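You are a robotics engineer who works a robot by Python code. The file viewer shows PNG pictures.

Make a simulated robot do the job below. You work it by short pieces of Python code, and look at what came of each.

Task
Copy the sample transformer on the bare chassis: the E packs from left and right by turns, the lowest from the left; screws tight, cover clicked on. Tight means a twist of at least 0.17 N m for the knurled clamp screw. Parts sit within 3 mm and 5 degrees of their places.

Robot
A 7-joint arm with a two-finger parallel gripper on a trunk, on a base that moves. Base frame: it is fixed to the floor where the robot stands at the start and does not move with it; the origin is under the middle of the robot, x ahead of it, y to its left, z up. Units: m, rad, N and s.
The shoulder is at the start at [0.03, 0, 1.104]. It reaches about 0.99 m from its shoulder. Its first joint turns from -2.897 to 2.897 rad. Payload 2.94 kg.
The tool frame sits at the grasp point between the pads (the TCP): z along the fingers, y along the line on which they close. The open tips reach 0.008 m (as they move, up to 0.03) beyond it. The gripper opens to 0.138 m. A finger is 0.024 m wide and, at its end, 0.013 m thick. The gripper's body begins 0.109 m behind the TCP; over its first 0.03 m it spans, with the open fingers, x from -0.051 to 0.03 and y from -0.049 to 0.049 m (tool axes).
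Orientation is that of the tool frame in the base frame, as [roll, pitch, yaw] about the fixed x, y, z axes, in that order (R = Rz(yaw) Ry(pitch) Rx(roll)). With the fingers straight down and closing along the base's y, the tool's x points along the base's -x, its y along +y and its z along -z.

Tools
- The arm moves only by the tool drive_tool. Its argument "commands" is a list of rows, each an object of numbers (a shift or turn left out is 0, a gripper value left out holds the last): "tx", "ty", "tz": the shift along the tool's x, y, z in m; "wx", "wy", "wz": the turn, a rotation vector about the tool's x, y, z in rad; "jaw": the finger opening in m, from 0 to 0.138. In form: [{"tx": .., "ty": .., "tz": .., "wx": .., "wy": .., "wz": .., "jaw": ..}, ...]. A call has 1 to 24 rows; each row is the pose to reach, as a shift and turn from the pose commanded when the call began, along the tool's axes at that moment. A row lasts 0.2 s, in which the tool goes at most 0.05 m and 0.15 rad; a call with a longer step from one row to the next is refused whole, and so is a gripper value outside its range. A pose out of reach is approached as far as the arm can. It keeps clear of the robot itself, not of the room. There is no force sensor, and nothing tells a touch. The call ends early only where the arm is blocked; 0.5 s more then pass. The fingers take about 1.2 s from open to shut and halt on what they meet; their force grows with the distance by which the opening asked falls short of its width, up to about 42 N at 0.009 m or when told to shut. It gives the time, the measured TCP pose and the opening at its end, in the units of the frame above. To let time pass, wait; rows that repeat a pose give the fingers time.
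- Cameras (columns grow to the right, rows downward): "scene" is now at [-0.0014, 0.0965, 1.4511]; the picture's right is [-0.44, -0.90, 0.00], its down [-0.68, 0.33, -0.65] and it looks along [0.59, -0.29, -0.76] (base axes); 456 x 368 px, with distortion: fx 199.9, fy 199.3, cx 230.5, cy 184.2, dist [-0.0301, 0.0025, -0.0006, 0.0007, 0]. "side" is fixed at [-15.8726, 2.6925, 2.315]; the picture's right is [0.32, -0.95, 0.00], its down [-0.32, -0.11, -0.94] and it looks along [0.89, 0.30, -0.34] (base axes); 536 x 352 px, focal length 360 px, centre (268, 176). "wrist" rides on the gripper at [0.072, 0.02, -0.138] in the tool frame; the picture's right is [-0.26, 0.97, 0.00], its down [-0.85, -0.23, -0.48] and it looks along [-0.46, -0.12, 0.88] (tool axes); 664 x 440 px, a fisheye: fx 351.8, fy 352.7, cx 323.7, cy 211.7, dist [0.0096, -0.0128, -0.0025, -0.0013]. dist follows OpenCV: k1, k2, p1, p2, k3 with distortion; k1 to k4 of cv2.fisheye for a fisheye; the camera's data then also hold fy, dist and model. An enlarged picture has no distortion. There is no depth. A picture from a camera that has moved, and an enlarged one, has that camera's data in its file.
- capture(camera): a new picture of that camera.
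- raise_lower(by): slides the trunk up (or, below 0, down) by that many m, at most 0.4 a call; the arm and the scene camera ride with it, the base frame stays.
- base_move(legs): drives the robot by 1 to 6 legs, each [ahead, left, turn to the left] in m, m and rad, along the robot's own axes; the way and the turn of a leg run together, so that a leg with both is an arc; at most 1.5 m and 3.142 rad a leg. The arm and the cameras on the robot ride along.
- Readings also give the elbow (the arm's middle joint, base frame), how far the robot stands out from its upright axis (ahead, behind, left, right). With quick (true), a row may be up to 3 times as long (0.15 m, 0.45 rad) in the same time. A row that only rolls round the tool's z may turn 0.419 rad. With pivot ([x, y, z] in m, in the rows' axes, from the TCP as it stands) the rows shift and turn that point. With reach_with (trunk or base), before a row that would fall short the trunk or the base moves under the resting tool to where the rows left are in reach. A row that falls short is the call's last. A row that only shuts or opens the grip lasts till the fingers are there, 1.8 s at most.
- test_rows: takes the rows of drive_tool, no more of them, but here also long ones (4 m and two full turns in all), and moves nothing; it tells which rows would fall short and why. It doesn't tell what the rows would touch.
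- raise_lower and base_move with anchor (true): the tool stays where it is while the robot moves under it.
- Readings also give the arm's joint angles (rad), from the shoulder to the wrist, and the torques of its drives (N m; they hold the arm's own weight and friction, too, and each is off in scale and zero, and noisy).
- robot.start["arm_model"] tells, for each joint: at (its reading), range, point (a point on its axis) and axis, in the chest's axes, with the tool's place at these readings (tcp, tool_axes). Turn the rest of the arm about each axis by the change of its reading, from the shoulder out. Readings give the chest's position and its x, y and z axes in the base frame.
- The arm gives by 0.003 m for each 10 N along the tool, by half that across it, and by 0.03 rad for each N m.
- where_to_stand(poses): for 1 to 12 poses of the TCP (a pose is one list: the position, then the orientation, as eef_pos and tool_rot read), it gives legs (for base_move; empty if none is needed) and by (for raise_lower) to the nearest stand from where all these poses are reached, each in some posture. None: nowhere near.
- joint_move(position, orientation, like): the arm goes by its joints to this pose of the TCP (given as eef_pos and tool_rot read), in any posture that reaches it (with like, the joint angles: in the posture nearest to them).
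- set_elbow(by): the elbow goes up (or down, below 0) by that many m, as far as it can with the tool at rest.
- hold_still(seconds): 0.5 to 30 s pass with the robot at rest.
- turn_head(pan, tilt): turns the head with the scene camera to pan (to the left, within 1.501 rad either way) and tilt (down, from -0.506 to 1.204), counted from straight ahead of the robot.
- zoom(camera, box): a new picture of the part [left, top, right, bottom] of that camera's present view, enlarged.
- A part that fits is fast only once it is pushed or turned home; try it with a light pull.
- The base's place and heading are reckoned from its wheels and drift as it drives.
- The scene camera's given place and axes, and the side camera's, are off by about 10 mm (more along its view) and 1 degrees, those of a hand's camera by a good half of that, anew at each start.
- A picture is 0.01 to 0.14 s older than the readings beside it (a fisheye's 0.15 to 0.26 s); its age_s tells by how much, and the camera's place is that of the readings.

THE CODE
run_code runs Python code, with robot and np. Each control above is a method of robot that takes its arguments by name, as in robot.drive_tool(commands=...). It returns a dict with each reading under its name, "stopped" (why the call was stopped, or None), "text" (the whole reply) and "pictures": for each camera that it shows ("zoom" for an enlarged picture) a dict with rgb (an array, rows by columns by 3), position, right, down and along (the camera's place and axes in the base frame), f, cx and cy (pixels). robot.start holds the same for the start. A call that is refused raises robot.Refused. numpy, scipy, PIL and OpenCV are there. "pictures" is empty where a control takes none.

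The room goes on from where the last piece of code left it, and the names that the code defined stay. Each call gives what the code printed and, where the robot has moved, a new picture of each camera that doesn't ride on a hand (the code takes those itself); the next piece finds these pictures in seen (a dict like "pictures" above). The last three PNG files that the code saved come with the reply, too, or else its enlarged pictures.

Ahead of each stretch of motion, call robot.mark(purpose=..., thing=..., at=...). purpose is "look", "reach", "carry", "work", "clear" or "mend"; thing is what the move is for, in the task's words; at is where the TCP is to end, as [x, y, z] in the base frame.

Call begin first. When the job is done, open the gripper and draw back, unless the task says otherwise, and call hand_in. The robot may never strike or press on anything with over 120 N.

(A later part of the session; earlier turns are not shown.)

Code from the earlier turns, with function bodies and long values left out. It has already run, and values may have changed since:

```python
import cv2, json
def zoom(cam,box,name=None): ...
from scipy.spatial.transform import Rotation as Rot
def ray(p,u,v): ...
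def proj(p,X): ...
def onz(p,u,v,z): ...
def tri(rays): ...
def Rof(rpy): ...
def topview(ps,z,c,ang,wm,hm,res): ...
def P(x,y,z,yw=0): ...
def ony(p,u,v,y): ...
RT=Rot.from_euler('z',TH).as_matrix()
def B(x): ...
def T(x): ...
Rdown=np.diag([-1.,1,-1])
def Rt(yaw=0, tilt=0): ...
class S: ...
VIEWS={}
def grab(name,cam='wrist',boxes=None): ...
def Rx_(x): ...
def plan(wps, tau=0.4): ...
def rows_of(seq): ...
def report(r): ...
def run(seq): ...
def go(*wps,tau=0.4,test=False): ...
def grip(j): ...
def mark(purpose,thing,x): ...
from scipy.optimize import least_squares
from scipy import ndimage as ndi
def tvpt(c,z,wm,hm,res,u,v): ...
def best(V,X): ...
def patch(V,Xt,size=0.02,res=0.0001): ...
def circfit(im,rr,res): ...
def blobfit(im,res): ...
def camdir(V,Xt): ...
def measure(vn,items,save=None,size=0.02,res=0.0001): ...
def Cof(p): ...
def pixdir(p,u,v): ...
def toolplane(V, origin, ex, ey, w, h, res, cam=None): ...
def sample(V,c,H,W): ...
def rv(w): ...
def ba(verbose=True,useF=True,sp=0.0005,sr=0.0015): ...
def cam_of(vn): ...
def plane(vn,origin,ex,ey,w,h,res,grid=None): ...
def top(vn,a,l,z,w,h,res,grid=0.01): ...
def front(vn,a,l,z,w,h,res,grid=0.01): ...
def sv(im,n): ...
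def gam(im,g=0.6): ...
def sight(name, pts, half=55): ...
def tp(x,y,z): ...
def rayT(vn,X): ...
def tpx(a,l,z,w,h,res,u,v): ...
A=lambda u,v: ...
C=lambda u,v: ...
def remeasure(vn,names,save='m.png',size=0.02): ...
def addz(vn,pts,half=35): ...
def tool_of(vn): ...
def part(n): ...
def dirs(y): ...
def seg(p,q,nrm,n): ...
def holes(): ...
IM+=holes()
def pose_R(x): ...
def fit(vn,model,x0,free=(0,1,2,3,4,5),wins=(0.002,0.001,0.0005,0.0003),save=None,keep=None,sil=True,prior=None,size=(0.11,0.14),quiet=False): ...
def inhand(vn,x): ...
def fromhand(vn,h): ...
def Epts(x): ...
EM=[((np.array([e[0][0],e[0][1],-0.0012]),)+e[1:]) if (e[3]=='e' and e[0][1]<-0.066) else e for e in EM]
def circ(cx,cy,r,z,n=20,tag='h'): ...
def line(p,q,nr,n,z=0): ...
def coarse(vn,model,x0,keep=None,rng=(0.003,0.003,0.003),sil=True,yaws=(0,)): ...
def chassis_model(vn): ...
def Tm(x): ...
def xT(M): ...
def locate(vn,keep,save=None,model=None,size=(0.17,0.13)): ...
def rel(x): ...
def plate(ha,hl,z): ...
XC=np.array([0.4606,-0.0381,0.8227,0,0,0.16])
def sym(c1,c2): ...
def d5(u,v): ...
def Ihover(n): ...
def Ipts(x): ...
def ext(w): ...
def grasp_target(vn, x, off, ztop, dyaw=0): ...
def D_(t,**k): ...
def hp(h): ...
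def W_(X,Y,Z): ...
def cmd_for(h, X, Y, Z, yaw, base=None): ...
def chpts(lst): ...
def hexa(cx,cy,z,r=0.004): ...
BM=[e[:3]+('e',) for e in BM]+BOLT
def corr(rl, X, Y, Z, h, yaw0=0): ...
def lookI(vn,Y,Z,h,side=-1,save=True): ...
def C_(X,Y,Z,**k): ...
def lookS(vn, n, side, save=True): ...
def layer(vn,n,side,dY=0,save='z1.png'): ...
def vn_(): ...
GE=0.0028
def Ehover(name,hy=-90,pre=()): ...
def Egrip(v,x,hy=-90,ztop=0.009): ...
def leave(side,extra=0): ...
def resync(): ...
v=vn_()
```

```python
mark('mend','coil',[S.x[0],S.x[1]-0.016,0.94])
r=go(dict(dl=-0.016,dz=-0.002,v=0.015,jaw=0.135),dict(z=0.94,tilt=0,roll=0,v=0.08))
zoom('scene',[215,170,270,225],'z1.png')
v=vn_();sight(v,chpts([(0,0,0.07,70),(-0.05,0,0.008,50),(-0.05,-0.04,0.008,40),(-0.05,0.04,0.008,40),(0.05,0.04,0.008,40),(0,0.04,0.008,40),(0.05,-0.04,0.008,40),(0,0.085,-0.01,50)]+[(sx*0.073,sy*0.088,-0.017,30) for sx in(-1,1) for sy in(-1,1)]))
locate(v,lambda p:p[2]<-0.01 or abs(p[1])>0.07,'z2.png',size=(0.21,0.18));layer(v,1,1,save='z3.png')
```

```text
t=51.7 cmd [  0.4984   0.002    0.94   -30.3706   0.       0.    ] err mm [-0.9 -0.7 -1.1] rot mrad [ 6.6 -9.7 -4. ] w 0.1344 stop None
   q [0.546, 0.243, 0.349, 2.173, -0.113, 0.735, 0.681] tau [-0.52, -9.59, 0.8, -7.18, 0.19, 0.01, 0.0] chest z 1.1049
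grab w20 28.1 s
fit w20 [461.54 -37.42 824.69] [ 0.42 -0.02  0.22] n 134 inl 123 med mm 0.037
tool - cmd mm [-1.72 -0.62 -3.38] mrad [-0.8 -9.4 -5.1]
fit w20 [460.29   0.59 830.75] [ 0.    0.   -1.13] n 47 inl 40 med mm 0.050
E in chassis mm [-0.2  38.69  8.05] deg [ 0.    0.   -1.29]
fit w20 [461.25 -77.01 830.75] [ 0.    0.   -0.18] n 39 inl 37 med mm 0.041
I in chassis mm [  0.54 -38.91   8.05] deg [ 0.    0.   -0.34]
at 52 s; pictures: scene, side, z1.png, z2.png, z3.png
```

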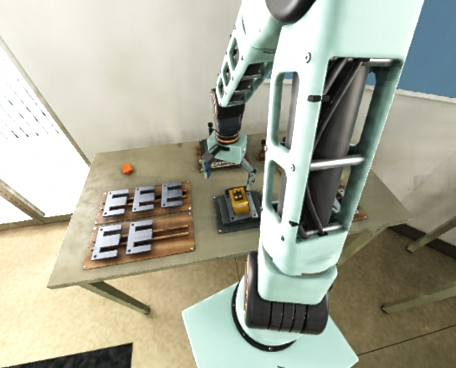

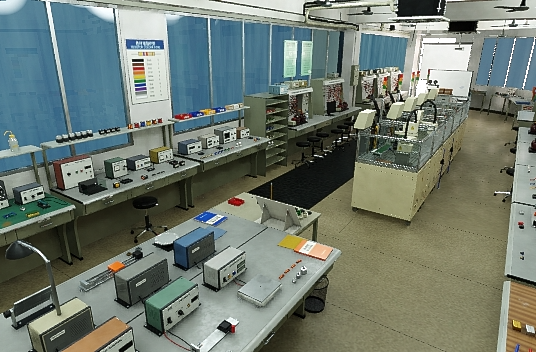

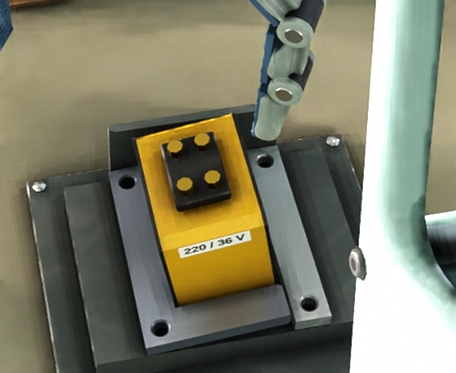

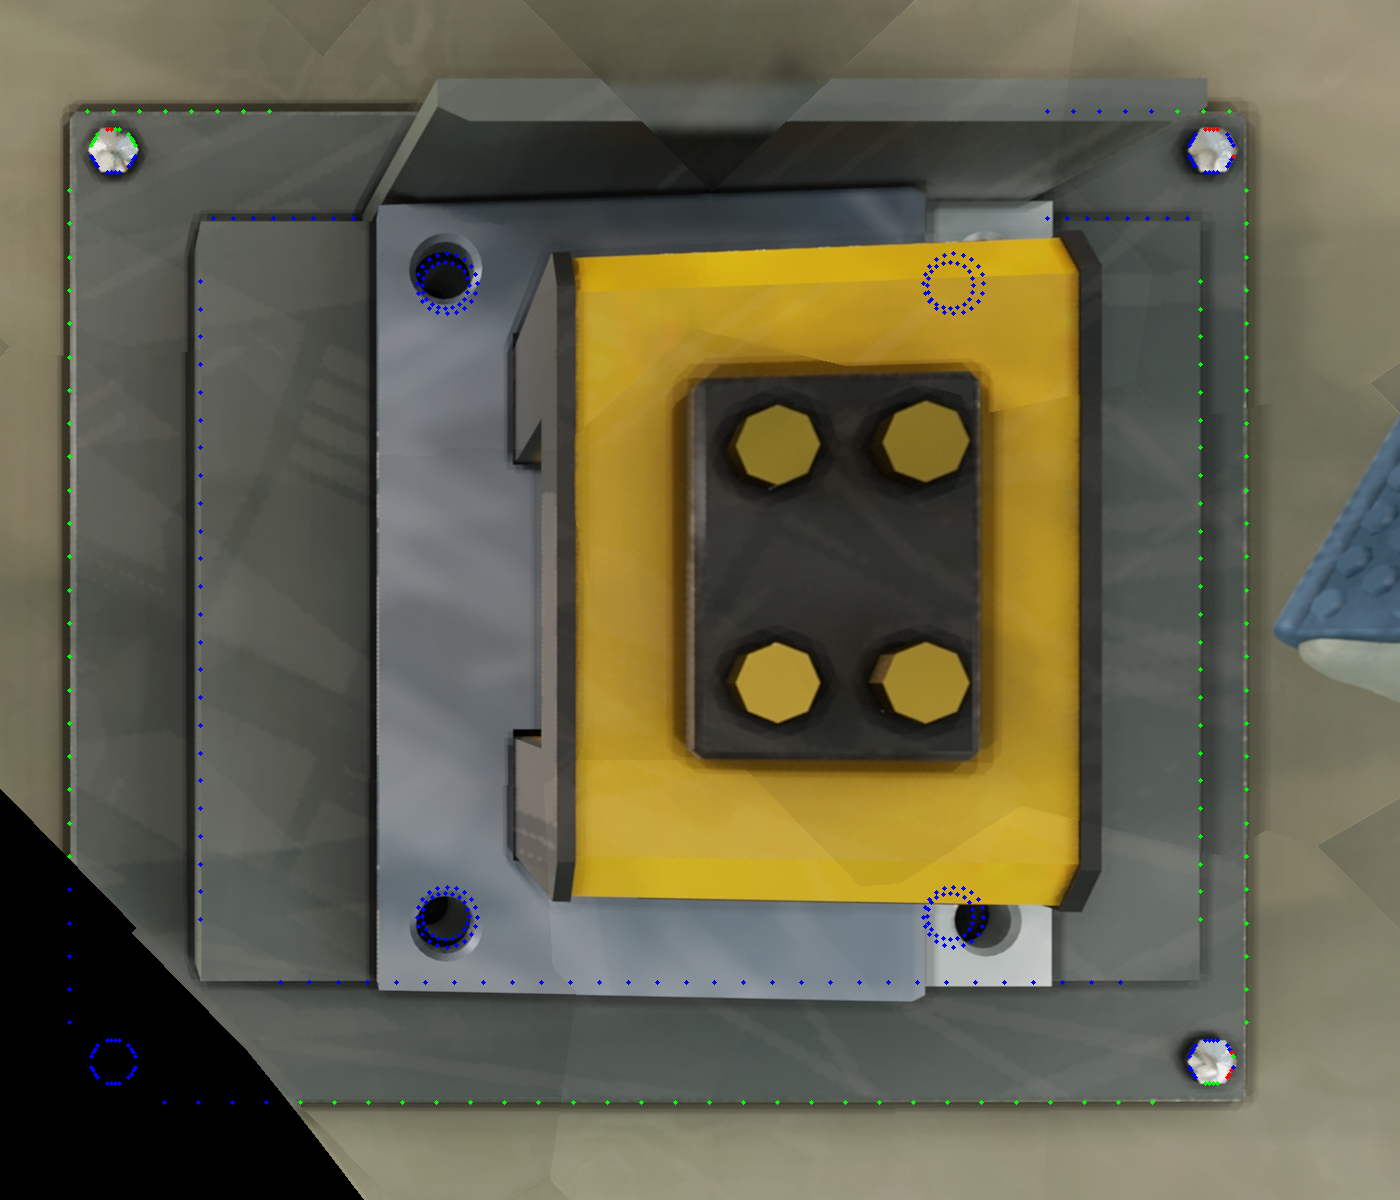

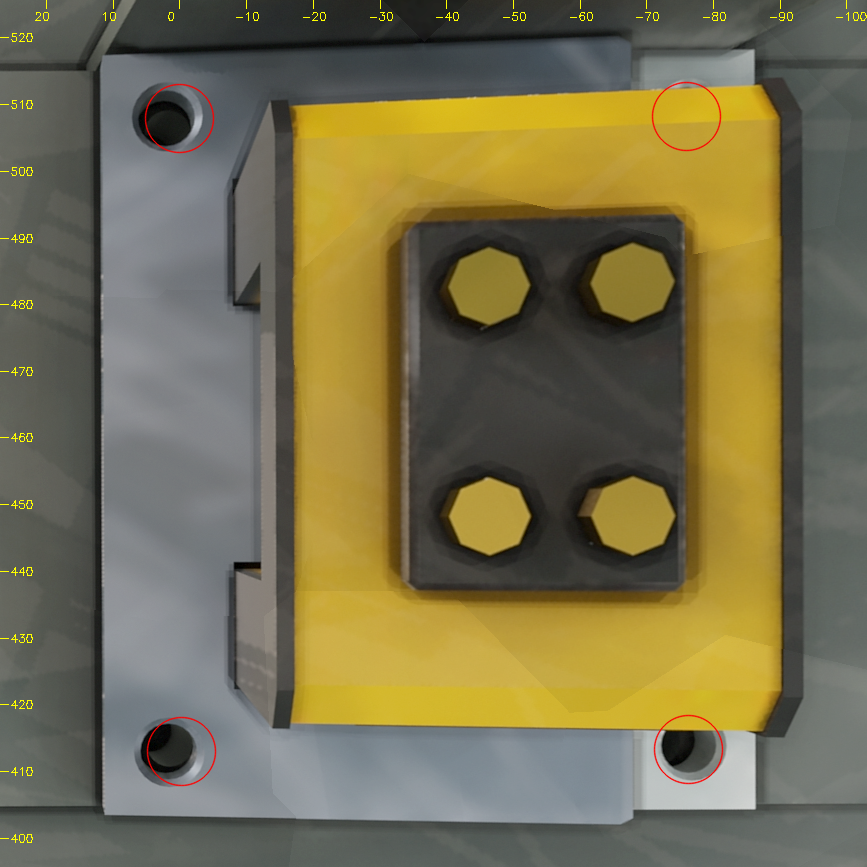

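```python
def adjust(dp,dr):
    R=rv(np.array(dr)*1e-3)@RT.T@Rx_(S.x)
    q=least_squares(lambda q:Rot.from_matrix((RT.T@Rx_(np.r_[0,0,0,q])).T@R).as_rotvec(),S.x[3:]).x
    S.x=np.r_[S.x[:3]+np.array(dp)*1e-3,q];S.p=B(S.x[:3]);S.R=Rx_(S.x);print('adjusted',S.x)
adjust((-1,-0.7,-2),(4,-11,-2))
mark('mend','coil',W_(0,0,0.067))
r=go(C_(0,0.002,0.117,yaw=0.16,tilt=0,roll=0,jaw=0.1),C_(0,0.001,0.068,v=0.1))
v=vn_();sight(v,chpts([(0,0,0.07,80),(-0.05,0,0.008,50),(0,0.085,-0.01,50),(0,-0.085,-0.01,50)]+[(sx*0.073,sy*0.088,-0.017,30) for sx in(-1,1) for sy in(-1,1)]))
locate(v,lambda p:p[2]<-0.01 or abs(p[1])>0.07,'z2.png',size=(0.21,0.18))
zoom('scene',[215,170,270,225],'z1.png')
```

```text
adjusted [  0.4974   0.0013   0.938  -30.4871   0.4274  -0.5168]
t=53.9 cmd [ 0.4606 -0.0371  0.8907  0.16    0.      0.    ] err mm [-0.7 -0.1  1.6] rot mrad [ 4.6  2.  -4.9] w 0.1005 stop None
   q [0.665, 0.283, 0.358, 2.318, -0.176, 0.567, 0.098] tau [-0.34, -9.91, 0.66, -5.84, 0.16, -0.13, -0.04] chest z 1.1049
grab w21 23.0 s
fit w21 [460.29 -37.55 822.16] [-0.04 -0.    0.27] n 134 inl 101 med mm 0.075
tool - cmd mm [-0.43 -0.66  2.14] mrad [ 5.3  2.1 -6.9]
at 54 s; pictures: scene, side, z2.png, z1.png
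```

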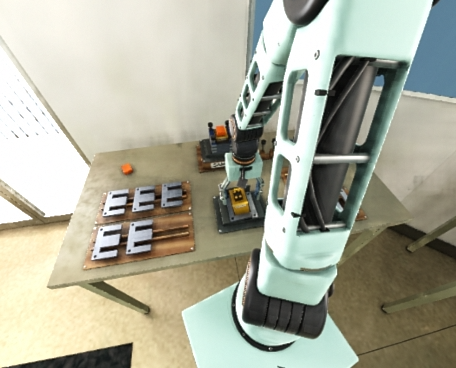

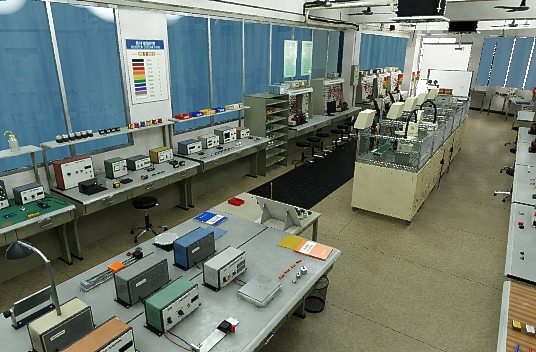

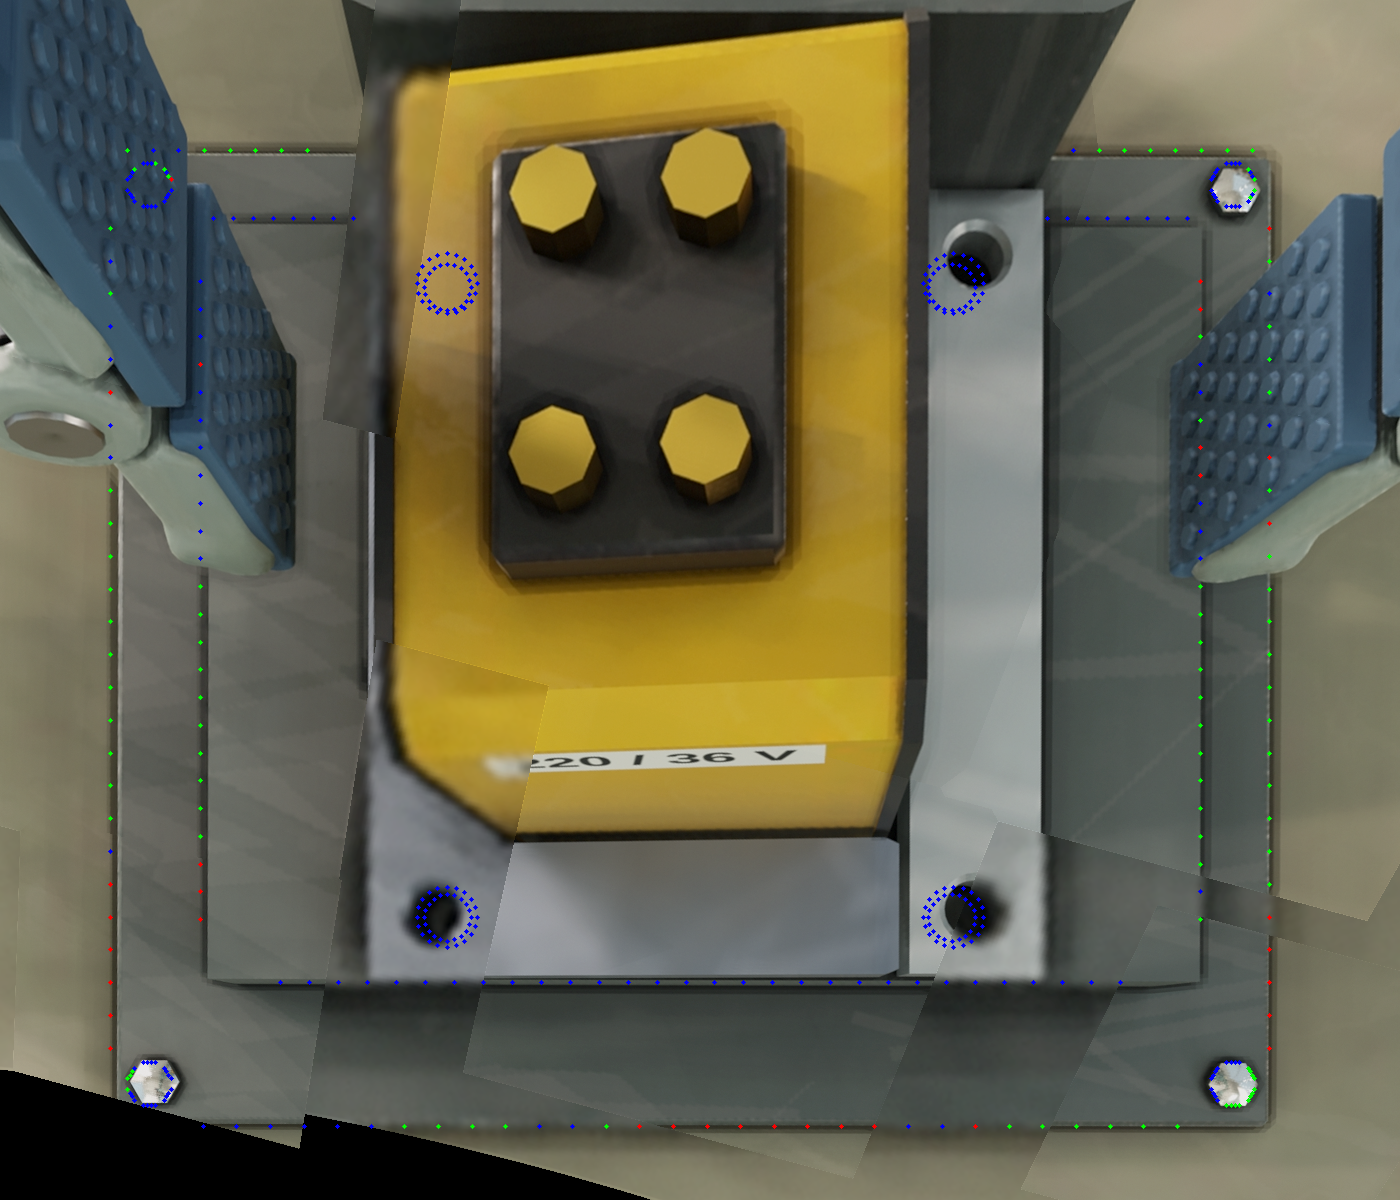

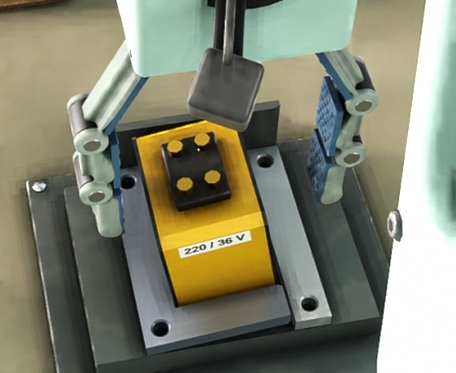

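```python
seq=[]
for j in (0.088,0.08,0.076,0.072,0.068,0.064,0.060,0.056,0.051): seq.append((S.x.copy(),j))
x=S.x.copy();x[1]-=0.0004
for dz in (0.0,0.001,0.002,0.002): y=x.copy();y[2]-=dz;seq.append((y,0.051))
r=run(seq)
zoom('scene',[215,170,270,225],'z1.png')
# signed edges: the inside of an outline is brighter than the shade beside it
import inspect
def _lum(im): return np.sqrt(im.astype(np.float32)+4).mean(-1)
def fit(vn,model,x0,free=(0,1,2,3,4,5),wins=(0.002,0.001,0.0005,0.0003),save=None,keep=None,sil=True,prior=None,size=(0.11,0.14),quiet=False,pol=False):
    R,o=cam_of(vn);V=VIEWS[vn];x=np.array(x0,float);free=list(free)
    P=np.array([m[0] for m in model]);D=np.array([m[1] for m in model]);N=np.array([m[2] for m in model]);ish=np.array([m[3]=='h' for m in model])
    for win in wins:
        Rp=pose_R(x);X=P@Rp.T+x[:3];n=N@Rp.T;d=D@Rp.T
        use=ish|(((o-X)*n).sum(1)<0) if sil else np.ones(len(P),bool)
        if keep: use&=np.array([keep(p) for p in P])
        st=0.00005;s=np.arange(-win-0.0005,win+0.00051,st)
        G=X[:,None,None,:]+s[None,None,:,None]*n[:,None,None,:]+np.linspace(-0.0004,0.0004,5)[None,:,None,None]*d[:,None,None,:]
        im=sample(V,(G.reshape(-1,3)-o)@R,len(P)*5,len(s)).astype(float).reshape(len(P),5,len(s),3).mean(1)
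        g3=ndi.gaussian_filter1d(np.sqrt(im+4),2.0,axis=1,order=1);gr=np.linalg.norm(g3,axis=2)
        if pol: gr=np.where(ish[:,None],gr,np.maximum(0,-g3.mean(2)*1.7))
        gr[:,np.abs(s)>win]=0;j=gr.argmax(1);stren=gr.max(1);use&=(stren>0.02)&(np.abs(s[j])<win-st)
        Y=X+s[j][:,None]*n;ry=Y-o;ry/=np.linalg.norm(ry,axis=1)[:,None]
        def res(z):
            xx=x.copy();xx[free]=z;Rp=pose_R(xx);c=np.cross(ry,D@Rp.T);c/=np.linalg.norm(c,axis=1)[:,None]
            r=(((P@Rp.T+xx[:3]-o)*c).sum(1))[use]/0.0001
            if prior is not None: r=np.r_[r,((xx-np.array(x0))/np.array(prior))[free]]
            return r
        sol=least_squares(res,x[free],loss='cauchy',f_scale=max(1,win/0.0005),x_scale=np.array([.001]*3+[1]*3)[free]);x[free]=sol.x
    r=sol.fun[:use.sum()]
    if not quiet: print('fit',vn,np.round(x[:3]*1000,2),np.round(x[3:],2),'n',use.sum(),'inl',(np.abs(r)<1.5).sum(),'med mm %.3f'%(np.median(np.abs(r))*0.1))
    if save:
        Rp=pose_R(x);c=x[:3]+Rp@np.array([0,P[:,1].min()/2+P[:,1].max()/2,0]);rs=0.00015 if size[0]<0.15 else 0.0002
        ex,ey=-Rp[:,1],-Rp[:,0]
        if ey[0]>0: ex,ey=-ex,-ey
        im=plane(vn,c,ex,ey,size[0],size[1],rs);H,W=im.shape[:2];im=gam(im,0.8)
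        X=P@Rp.T+x[:3];rr=np.zeros(len(P));rr[use]=r
        for Xi,u_,e in zip(X,use,rr):
            Xi=o+(Xi-o)*((c-o)@Rp[:,2])/((Xi-o)@Rp[:,2])
            cv2.circle(im,(int(round((Xi-c)@ex/rs+W/2)),int(round((Xi-c)@ey/rs+H/2))),2 if u_ else 1,(0,0,255) if not u_ else (0,255,0) if abs(e)<1.5 else (255,0,0),-1)
        sv(im,save)
    return x
def coarse(vn,model,x0,keep=None,rng=(0.003,0.003,0.003),sil=True,yaws=(0,),pol=False):
    R,o=cam_of(vn);V=VIEWS[vn];x0=np.array(x0,float)
    P=np.array([m[0] for m in model]);N=np.array([m[2] for m in model]);ish=np.array([m[3]=='h' for m in model])
    Rp=pose_R(x0);X=P@Rp.T+x0[:3];n=N@Rp.T
    use=ish|(((o-X)*n).sum(1)<0) if sil else np.ones(len(P),bool)
    if keep: use&=np.array([keep(p) for p in P])
    P,X,n,ish=P[use],X[use],n[use],ish[use];rs=0.0001
    c=X.mean(0);w=np.ptp(X[:,1])+0.04;h=np.ptp(X[:,0])+0.04;c[:2]=(X.max(0)+X.min(0))[:2]/2
    im=np.sqrt(plane(vn,c,[0,1,0],[1,0,0],w,h,rs).astype(np.float32)+4);H,W=im.shape[:2]
    gl=ndi.gaussian_filter(im,(2,2,0),order=(0,1,0));ga=ndi.gaussian_filter(im,(2,2,0),order=(1,0,0))
    offs=np.array(np.meshgrid(*[np.arange(-r,r+1e-9,0.0002) for r in rng],indexing='ij')).reshape(3,-1).T
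    bestv=(-1e9,None)
    for dy in yaws:
        x1=x0.copy();x1[5]+=dy;X=P@pose_R(x1).T+x1[:3]
        Y=X[None]+offs[:,None,:];Y=o+(Y-o)*((c[2]-o[2])/(Y[...,2:]-o[2]))
        i=np.clip(np.round((Y[...,0]-c[0])/rs+H/2).astype(int),0,H-1);j=np.clip(np.round((Y[...,1]-c[1])/rs+W/2).astype(int),0,W-1)
        g3=ga[i,j]*n[None,:,0:1].astype(np.float32)+gl[i,j]*n[None,:,1:2].astype(np.float32);g=np.linalg.norm(g3,axis=2)
        if pol: g=np.where(ish[None],g,np.maximum(0,-g3.mean(2)*1.7))
        sc=np.sqrt(np.minimum(g,0.4)).sum(1)-0.3*((offs/0.002)**2).sum(1);b=sc.argmax()
        if sc[b]>bestv[0]: x1[:3]+=offs[b];bestv=(sc[b],x1)
    return bestv[1]
def locate(vn,keep,save=None,model=None,size=(0.21,0.18)):
    V=VIEWS[vn];V.pop('fix',None);M=model or chassis_model(vn)
    x=XC.copy();x[:3]+=0.5*T(V['p']-V['pc'])
    x=coarse(vn,M,x,keep,rng=(0.003,0.0036,0.003),yaws=(-0.2,0,0.2),pol=True);x=fit(vn,M,x,wins=(0.0008,0.0005,0.0003),keep=keep,prior=[.001]*3+[.05,.05,.2],save=save,size=size,pol=True)
    D=Tm(XC)@np.linalg.inv(Tm(x));R,o=cam_of(vn)
    V['fix']=(RT@D[:3,:3]@R,B(D[:3,:3]@o+D[:3,3]))
    Rw,pw=tool_of(vn);print('tool - cmd mm',np.round((pw-T(V['pc']))*1000,2),'mrad',np.round(Rot.from_matrix(Rw@(RT.T@V['Rc']).T).as_rotvec()*1000,1))
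KB=lambda p:p[2]<-0.01 or abs(p[1])>0.05
x=fit('w2',BM,XC,free=(0,1,2,5),wins=(0.0006,0.0004,0.0003),pol=True)
locate('w21',KB,'z2.png');locate('w18',KB);locate('w20',KB)
```

```text
t=58.3 cmd [ 0.4606 -0.0375  0.8887  0.16    0.      0.    ] err mm [ 0.3 -0.8  3.5] rot mrad [ 2.6  3.  -8.9] w 0.0544 stop None
   q [0.661, 0.284, 0.354, 2.314, -0.18, 0.572, 0.103] tau [-0.92, -8.75, 1.6, -5.66, 0.53, -0.08, 0.05] chest z 1.1049
fit w2 [460.68 -38.1  822.87] [0.   0.   0.19] n 196 inl 165 med mm 0.047
fit w21 [460.41 -38.37 820.73] [ 0.05 -0.    0.11] n 133 inl 119 med mm 0.023
tool - cmd mm [-0.55  0.28  3.56] mrad [ 3.7  2.1 -4. ]
fit w18 [461.7  -39.62 822.86] [0.18 0.06 0.19] n 114 inl 99 med mm 0.050
tool - cmd mm [-0.03  2.86  0.01] mrad [-4.7  2.  -4.3]
fit w20 [461.53 -37.42 824.66] [ 0.4  -0.02  0.21] n 131 inl 118 med mm 0.027
tool - cmd mm [-1.72 -0.66 -3.34] mrad [-0.4 -9.4 -4.9]
at 58 s; pictures: scene, side, z1.png, z2.png
```

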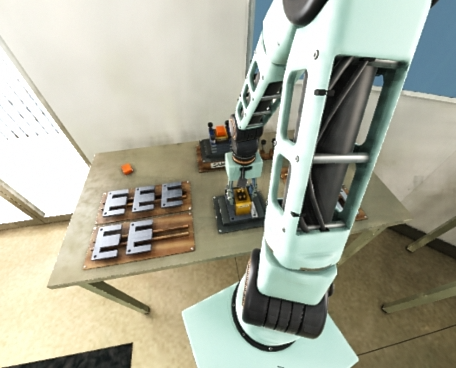

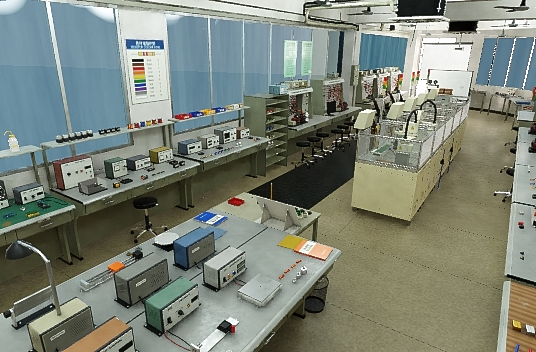

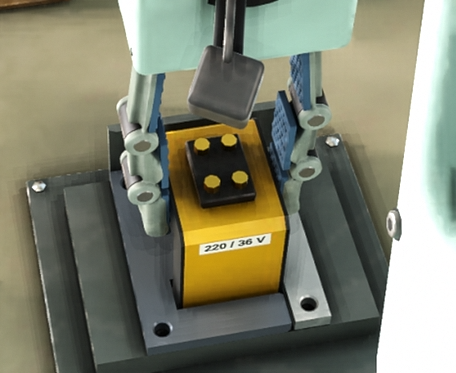

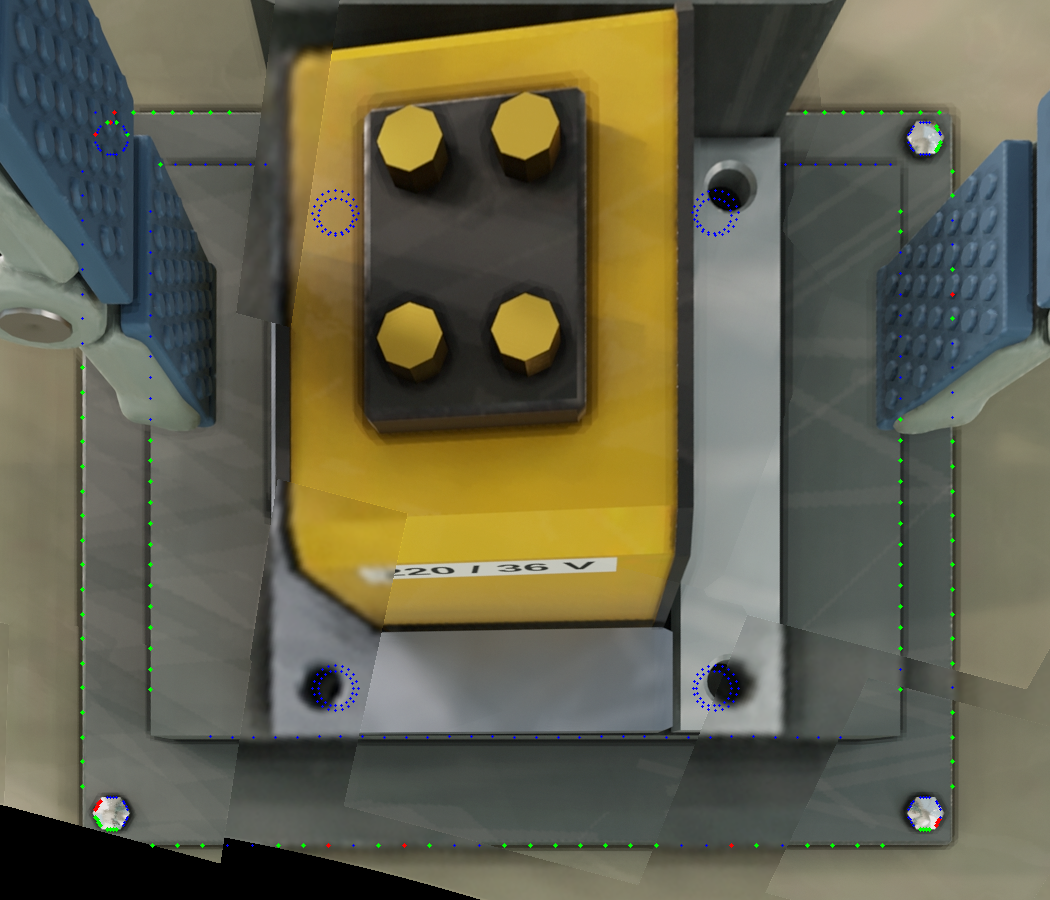

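```python
# coil: pin tops (octagons ~ circles) and flange edges; origin at the centre of its top
def look(v,extra=()):
    sight(v,chpts(list(extra)+[(0,0.085,-0.01,50),(0,-0.085,-0.01,50)]+[(sx*0.073,sy*0.088,-0.017,30) for sx in(-1,1) for sy in(-1,1)]))
v=vn_();look(v,[(0,0,0.07,80),(-0.045,0.03,0.02,55),(-0.045,-0.03,0.02,55)]);locate(v,KB)
VIEWS['w6'].pop('fix',None);locate('w6',lambda p:p[0]<-0.02)
sv(np.hstack([gam(top(u,XC[0]-0.005,XC[1],0.8848,0.08,0.1,0.00013),0.8) for u in('w6',v)]),'z1.png')
layer(v,1,1,save='z2.png')
```

```text
grab w22 22.7 s
fit w22 [461.12 -38.48 822.93] [0.12 0.04 0.07] n 142 inl 127 med mm 0.035
tool - cmd mm [-0.26 -0.29  3.27] mrad [ 0.4  2.2 -7.2]
fit w6 [460.03 -39.04 823.01] [ 0.01 -0.    0.12] n 151 inl 133 med mm 0.041
tool - cmd mm [-0.52 -0.62  2.79] mrad [1.4 1.  3.1]
fit w22 [460.57   0.98 830.75] [0.  0.  0.2] n 65 inl 64 med mm 0.005
E in chassis mm [ 0.08 39.08  8.05] deg [0.   0.   0.04]
fit w22 [461.3  -76.78 830.75] [0.  0.  0.1] n 58 inl 58 med mm 0.008
I in chassis mm [  0.59 -38.68   8.05] deg [ 0.    0.   -0.06]
at 58 s; pictures: z1.png, z2.png
```

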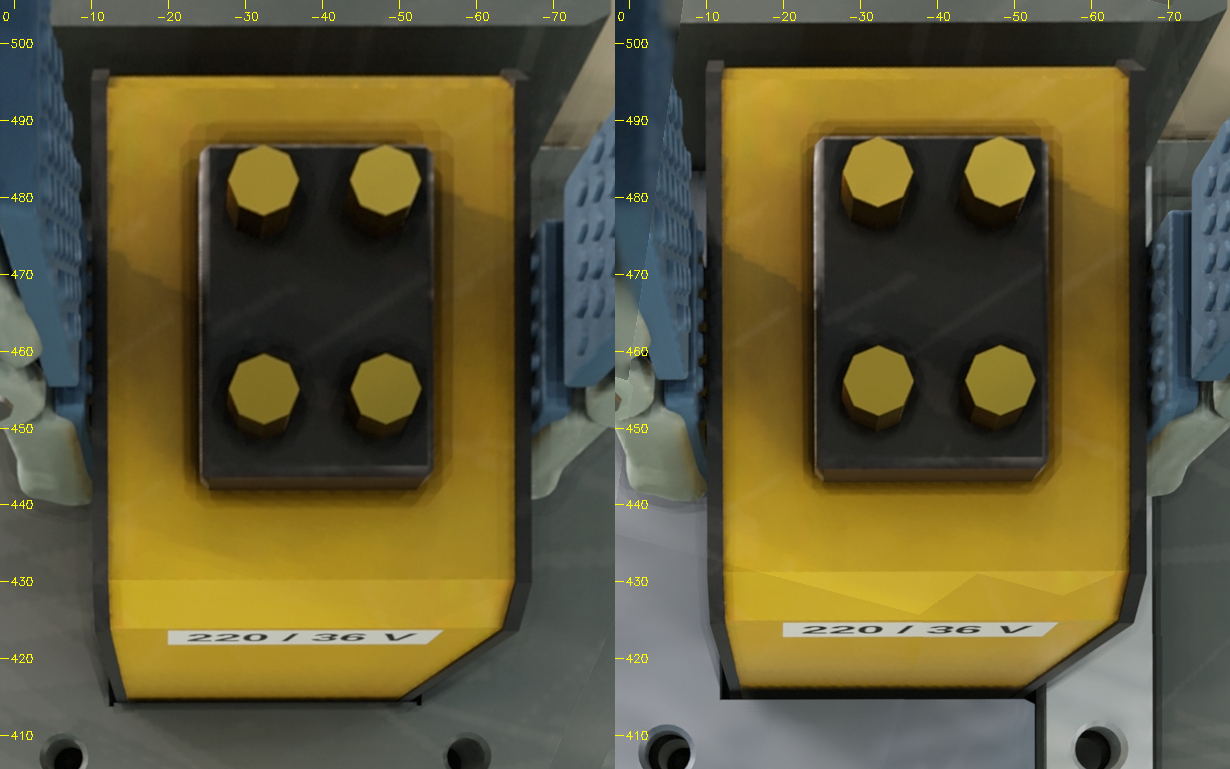

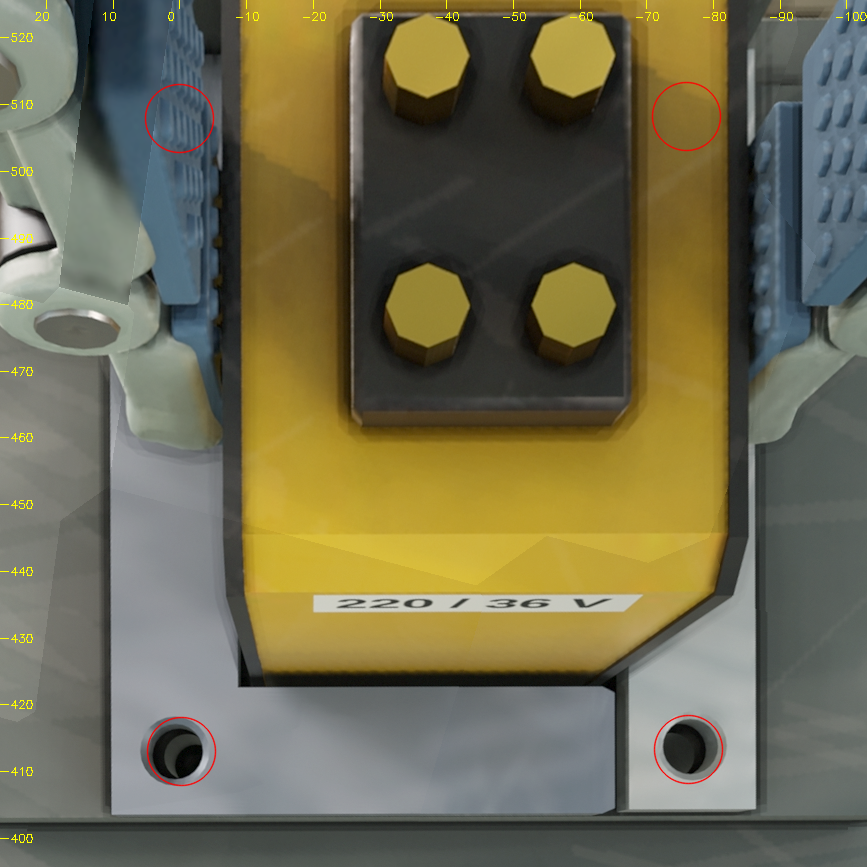

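```python
adjust((-0.3,0,2.2),(4,0,-2.5))
mark('mend','E pack',W_(0,0,0.026))
r=go(dict(jaw=0.108,t=0.5),C_(0,0,0.0265,yaw=0.16,tilt=0,roll=0,v=0.07))
v=vn_();look(v);locate(v,KB)
```

```text
adjusted [ 0.4603 -0.0375  0.8909  0.0168  0.0004 -0.2292]
t=60.9 cmd [ 0.4606 -0.0381  0.8492  0.16    0.      0.    ] err mm [-0.3 -1.4 -0.9] rot mrad [ 2.6  5.  -8.9] w 0.1081 stop None
   q [0.628, 0.401, 0.319, 2.33, -0.286, 0.45, 0.197] tau [-0.05, -11.22, 0.87, -5.0, 0.14, -0.12, -0.03] chest z 1.1044
grab w23 15.6 s
fit w23 [460.68 -39.92 820.96] [0.09 0.08 0.02] n 113 inl 99 med mm 0.033
tool - cmd mm [-0.42  0.44  0.84] mrad [ 1.   3.6 -6.4]
at 61 s; pictures: scene, side, 386_zoom.png, 387_zoom.png, 388_zoom.png
```

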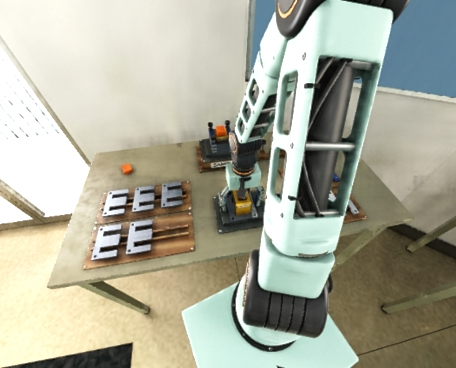

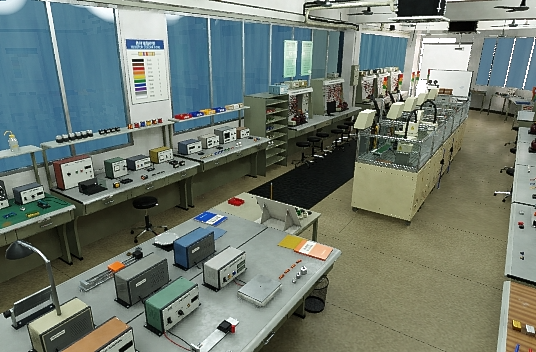

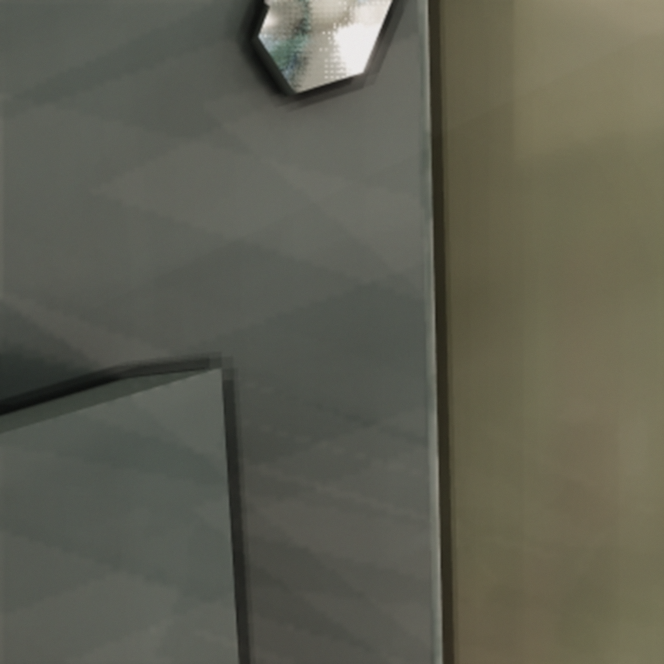

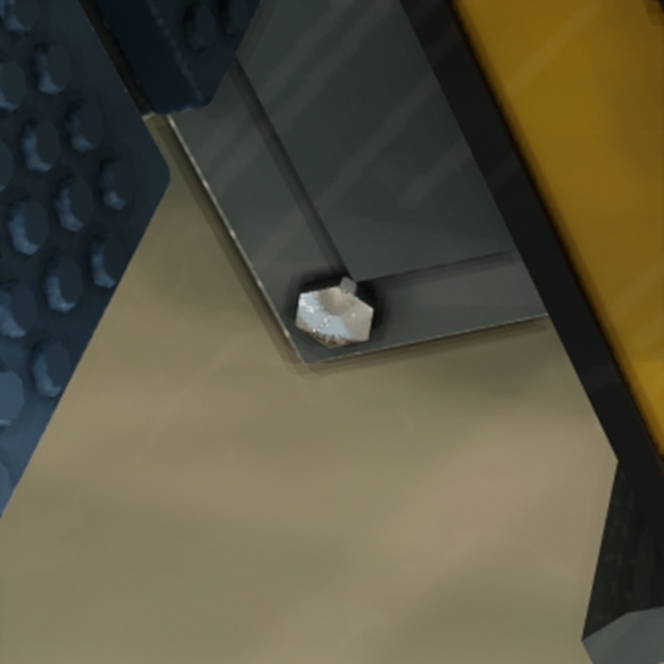

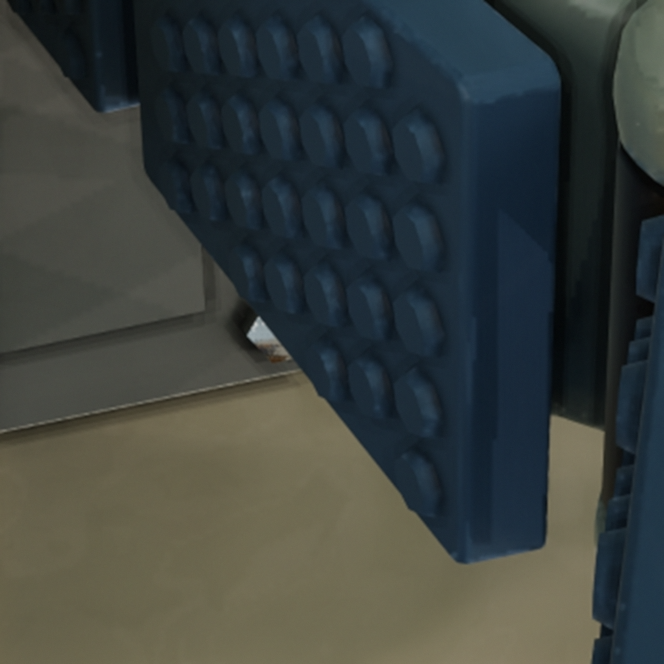

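```python
x=S.x.copy();x[1]-=0.0004;x[3]+=0.35;x[2]-=0.0005
r=run([(x,0.102),(x,0.098),(x,0.091),(x,0.091),(x,0.091)])
v=vn_();look(v,[(-0.045,0.03,0.02,55),(-0.045,-0.03,0.02,55)]);locate(v,KB);layer(v,1,1,save='z1.png')
# clearance test
def cb(X0,X1,Y0,Y1,Z0,Z1): return (np.array([XC[0]+X0,XC[1]+Y0,XC[2]+Z0]),np.array([XC[0]+X1,XC[1]+Y1,XC[2]+Z1]))
OB=dict(coil=cb(-0.037,0.037,-0.028,0.028,0,0.0625),pins=cb(-0.022,0.022,-0.0145,0.0145,0.06,0.077),fence=cb(0.0575,0.064,-0.048,0.048,0,0.043),block=cb(-0.0573,0.0573,-0.075,0.075,-0.03,0),
  stack=cb(-0.057,0.057,-0.0475,0.0475,0,0.008),sample=(np.array([0.69,-0.125,0.79]),np.array([0.87,0.095,0.965])),screws=(np.array([0.715,-0.37,0.79]),np.array([0.755,-0.18,0.915])),
  Etray=(np.array([0.335,0.145,0.79]),np.array([0.645,0.485,0.823])),Itray=(np.array([0.335,-0.49,0.79]),np.array([0.645,-0.25,0.823])),table=(np.array([0.28,-0.8,0.7]),np.array([0.9,0.6,0.799])),wall=(np.array([0.9,-0.8,0.7]),np.array([1.0,0.6,2])))
S.held=None
def handpts(w):
    e=ext(w);P=[]
    for s in(-1,1):
        for x in np.linspace(-1,1,5):
            for y,z,hx in [(0,0,.012),(.006,0,.012),(.013,-.003,.012),(0,-.012,.012),(.014,-.012,.012),(0,-.024,.012),(.016,-.024,.012),(0,-.038,.014),(.011,-.038,.014),(.022,-.038,.014),(0,-.055,.014),(.02,-.055,.014),(-0.003,-.078,.016),(.025,-.078,.016)]:
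                P.append((x*hx,s*(w/2+y),e+z))
    P+=[(x,y,-0.109) for x in np.linspace(-.051,.03,6) for y in np.linspace(-.049,.049,7)]+[(x,y,-0.12) for x in(.05,.09) for y in(0,.04)]
    return np.array(P)
def clearance(seq,skip=()):
    worst={};xp=S.x.copy();w=S.last['gripper_width'];hist=[w]*4
    for x,j in seq:
        if S.held is None: w+=np.clip(j-w,-0.02,0.02)
        hist.append(w)
        for f in np.linspace(0.1,1,10):
            xi=xp+(x-xp)*f;P=np.vstack([handpts(u) for u in {hist[-1],hist[-3],hist[-4]}]+([S.held] if S.held is not None else []))@(RT.T@Rx_(xi)).T+xi[:3]
            for n,(lo,hi) in OB.items():
                if n in skip: continue
                q=np.maximum(lo-P,P-hi);d=(np.linalg.norm(np.maximum(q,0),axis=1)+np.minimum(q.max(1),0)).min()
                worst[n]=min(worst.get(n,9),d)
        xp=x
    return {n:round(float(d)*1000,1) for n,d in worst.items() if d<0.025}
def sgo(*wps,skip=(),margin=6,tau=0.4,dry=False,near=()):
    seq=plan(wps,tau);c=clearance(seq,skip);print(len(seq),'rows; clearance mm',c)
    if dry: return go(*wps,tau=tau,test=True)
    if any(d<(0.5 if n in near else margin) for n,d in c.items()): raise RuntimeError('too close')
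    return run(seq)
def heldpts(h,model):
    P=np.array([m[0] for m in model if m[3]=='e']);P[:,2]=0;P=np.vstack([P,P-[0,0,0.008]]);return P@h[0].T+h[1]
```

```text
t=62.4 cmd [ 0.4606 -0.0385  0.8487  0.51    0.      0.    ] err mm [ 0.7  0.5 -0.2] rot mrad [-0.6  4.  -5. ] w 0.095 stop None
   q [0.623, 0.405, 0.319, 2.327, -0.29, 0.45, 0.195] tau [-0.23, -10.72, 0.68, -4.43, 0.13, 0.16, -0.05] chest z 1.1044
grab w24 19.2 s
fit w24 [460.46 -39.06 823.26] [ 0.01 -0.06  0.15] n 116 inl 98 med mm 0.036
tool - cmd mm [ 0.9   1.47 -0.77] mrad [-0.8  5.  -4.8]
fit w24 [460.76   0.72 830.75] [0.   0.   0.16] n 67 inl 64 med mm 0.045
E in chassis mm [ 0.27 38.81  8.05] deg [0. 0. 0.]
fit w24 [461.5  -74.74 830.75] [0.   0.   0.47] n 51 inl 50 med mm 0.040
I in chassis mm [  0.8  -36.64   8.05] deg [0.   0.   0.31]
at 62 s; pictures: scene, side, z1.png
```

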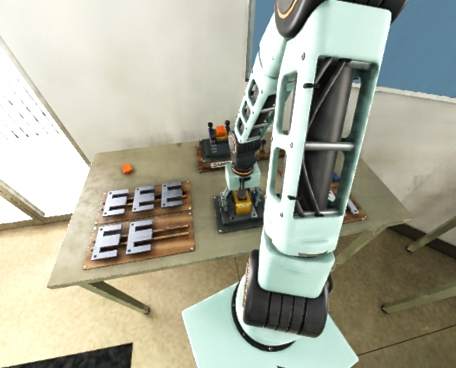

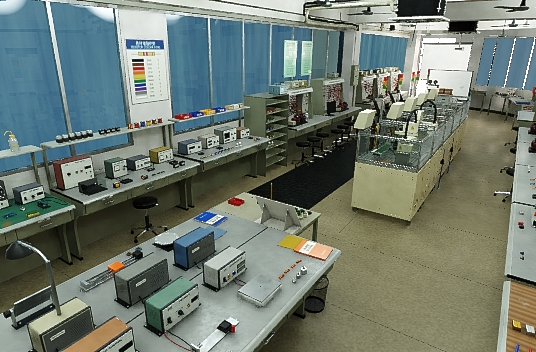

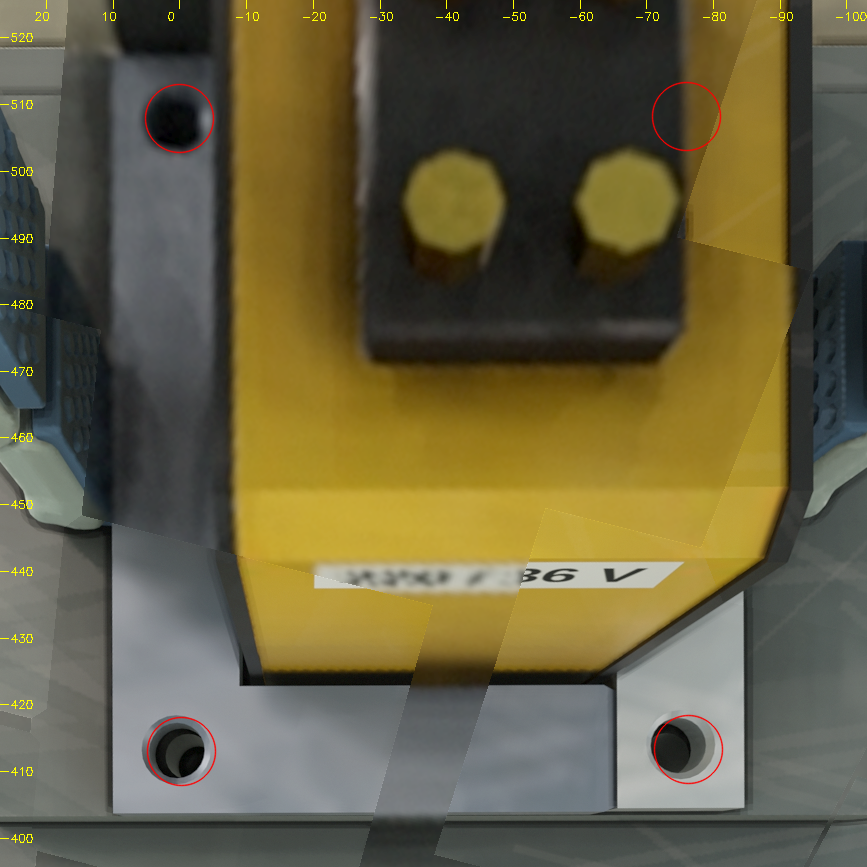

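```python
r=go(dict(dl=-0.0021,v=0.008))
v=vn_();look(v,[(-0.045,0.03,0.02,55),(-0.045,-0.03,0.02,55)]);locate(v,KB);layer(v,1,1,save='z1.png')
```

```text
t=63.6 cmd [ 0.4606 -0.0406  0.8487  0.51    0.      0.    ] err mm [ 0.5  0.8 -0.1] rot mrad [-0.6  3.  -5. ] w 0.095 stop None
   q [0.632, 0.405, 0.319, 2.328, -0.288, 0.447, 0.187] tau [0.17, -11.21, -1.01, -4.69, -0.4, 0.43, 0.03] chest z 1.1045
grab w25 19.8 s
fit w25 [460.76 -38.96 823.37] [-0.02 -0.03  0.13] n 102 inl 91 med mm 0.023
tool - cmd mm [ 0.36  1.63 -0.77] mrad [-0.3  3.6 -4.4]
fit w25 [460.22  -1.23 830.75] [0.   0.   0.16] n 68 inl 65 med mm 0.047
E in chassis mm [-0.28 36.87  8.05] deg [ 0.  0. -0.]
fit w25 [460.98 -76.96 830.75] [0.   0.   0.08] n 49 inl 49 med mm 0.041
I in chassis mm [  0.27 -38.86   8.05] deg [ 0.    0.   -0.08]
at 64 s; pictures: scene, side, z1.png
```

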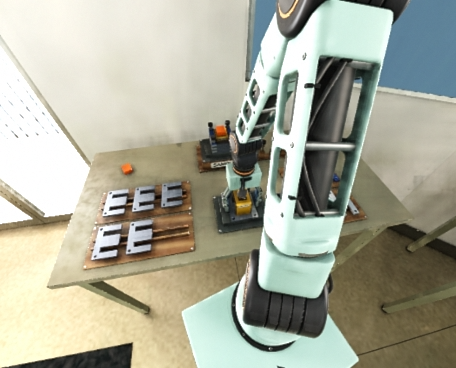

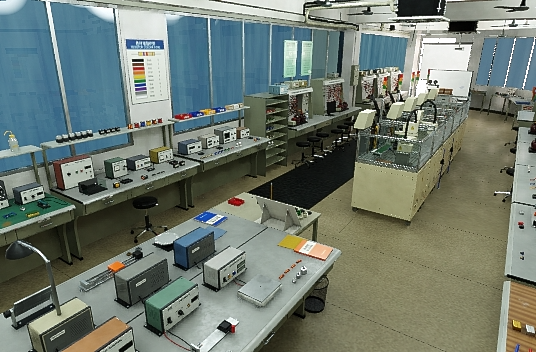

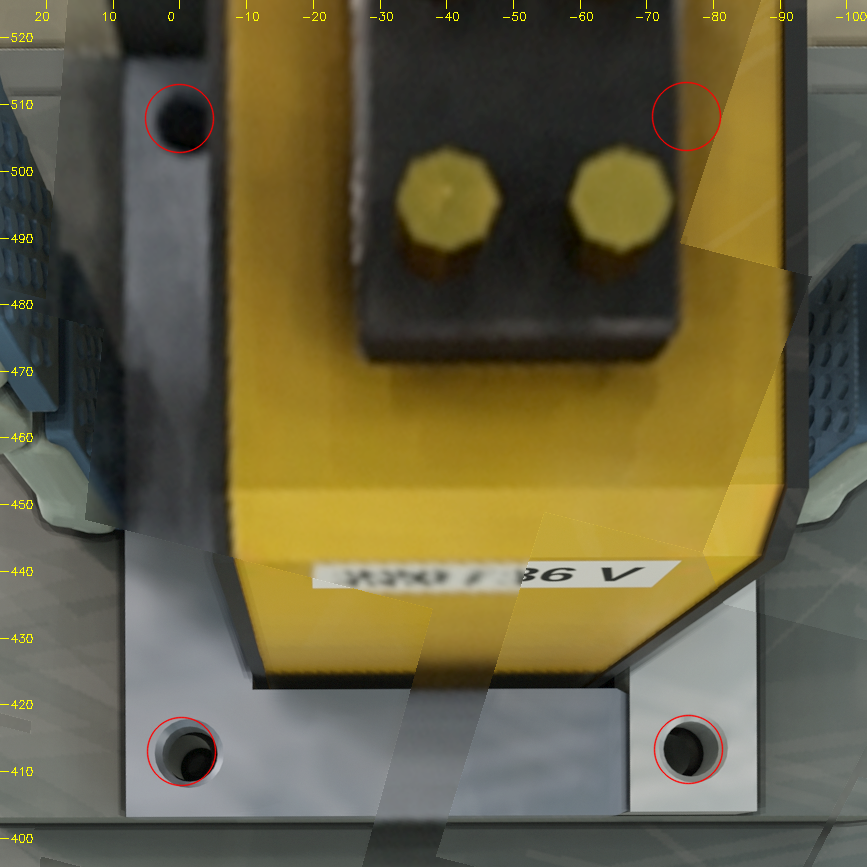

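```python
r=go(dict(dl=0.0014,v=0.008))
mark('clear','E pack',[S.x[0],S.x[1],0.935])
sgo(dict(jaw=0.128,t=0.3),dict(z=0.935,v=0.2),skip=('stack','block'))
def Ehover(name,hy=-90,dry=False):
    m,y=part(name) if isinstance(name,str) else name
    ea,el=dirs(y);g=m+GE*el
    if not dry: mark('reach','E pack',[g[0],g[1],0.832])
    f=np.clip((0.11-S.x[1])/(g[1]-S.x[1]),0,1)
    sgo(dict(a=S.x[0]+f*(g[0]-S.x[0]),l=0.11,z=0.935,yaw=S.x[3]+f*(y+hy-S.x[3]),jaw=0.128),dict(a=g[0],l=g[1]-0.005,z=0.885,yaw=y+hy),dict(l=g[1],z=0.858,v=0.12),dry=dry)
    if dry: return
    x0=np.r_[m[:2],0.8228,0,0,y];v=vn_();sight(v,Epts(x0))
    x=coarse(v,EM,x0,yaws=(-0.5,0,0.5));x=fit(v,EM,x,free=(0,1,2,5),wins=(0.0008,0.0005,0.0003),save='z1.png')
    return v,x
v,x=Ehover('E4')
```

```text
t=64.3 cmd [ 0.4606 -0.0392  0.8487  0.51    0.      0.    ] err mm [ 0.4 -0.7 -0.1] rot mrad [-0.6  3.  -5. ] w 0.095 stop None
   q [0.63, 0.403, 0.319, 2.33, -0.288, 0.447, 0.188] tau [-0.4, -11.03, 0.58, -5.43, 0.06, 0.43, 0.0] chest z 1.1045
6 rows; clearance mm {'coil': 18.3}
t=66.7 cmd [ 0.4606 -0.0392  0.935   0.51    0.      0.    ] err mm [-1.1 -0.   0.6] rot mrad [-0.6  2.  -7. ] w 0.1284 stop None
   q [0.726, 0.173, 0.414, 2.286, -0.108, 0.702, 0.026] tau [-0.33, -8.41, 0.51, -7.12, 0.04, 0.03, 0.02] chest z 1.1045
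15 rows; clearance mm {'pins': 22.9, 'Etray': 22.6}
t=70.1 cmd [  0.5701   0.2434   0.858  -89.929    0.       0.    ] err mm [ 0.9 -1.9 -1.7] rot mrad [ 1.   2.6 -4.5] w 0.1284 stop None
   q [-0.143, 0.695, 0.145, 1.7, -0.133, 0.759, 2.19] tau [-0.08, -16.73, 1.07, -6.9, 0.22, -0.05, -0.04] chest z 1.1048
grab w26 16.2 s
fit w26 [570.28 238.91 821.58] [0.  0.  0.1] n 79 inl 77 med mm 0.024
at 70 s; pictures: scene, side, z1.png
```

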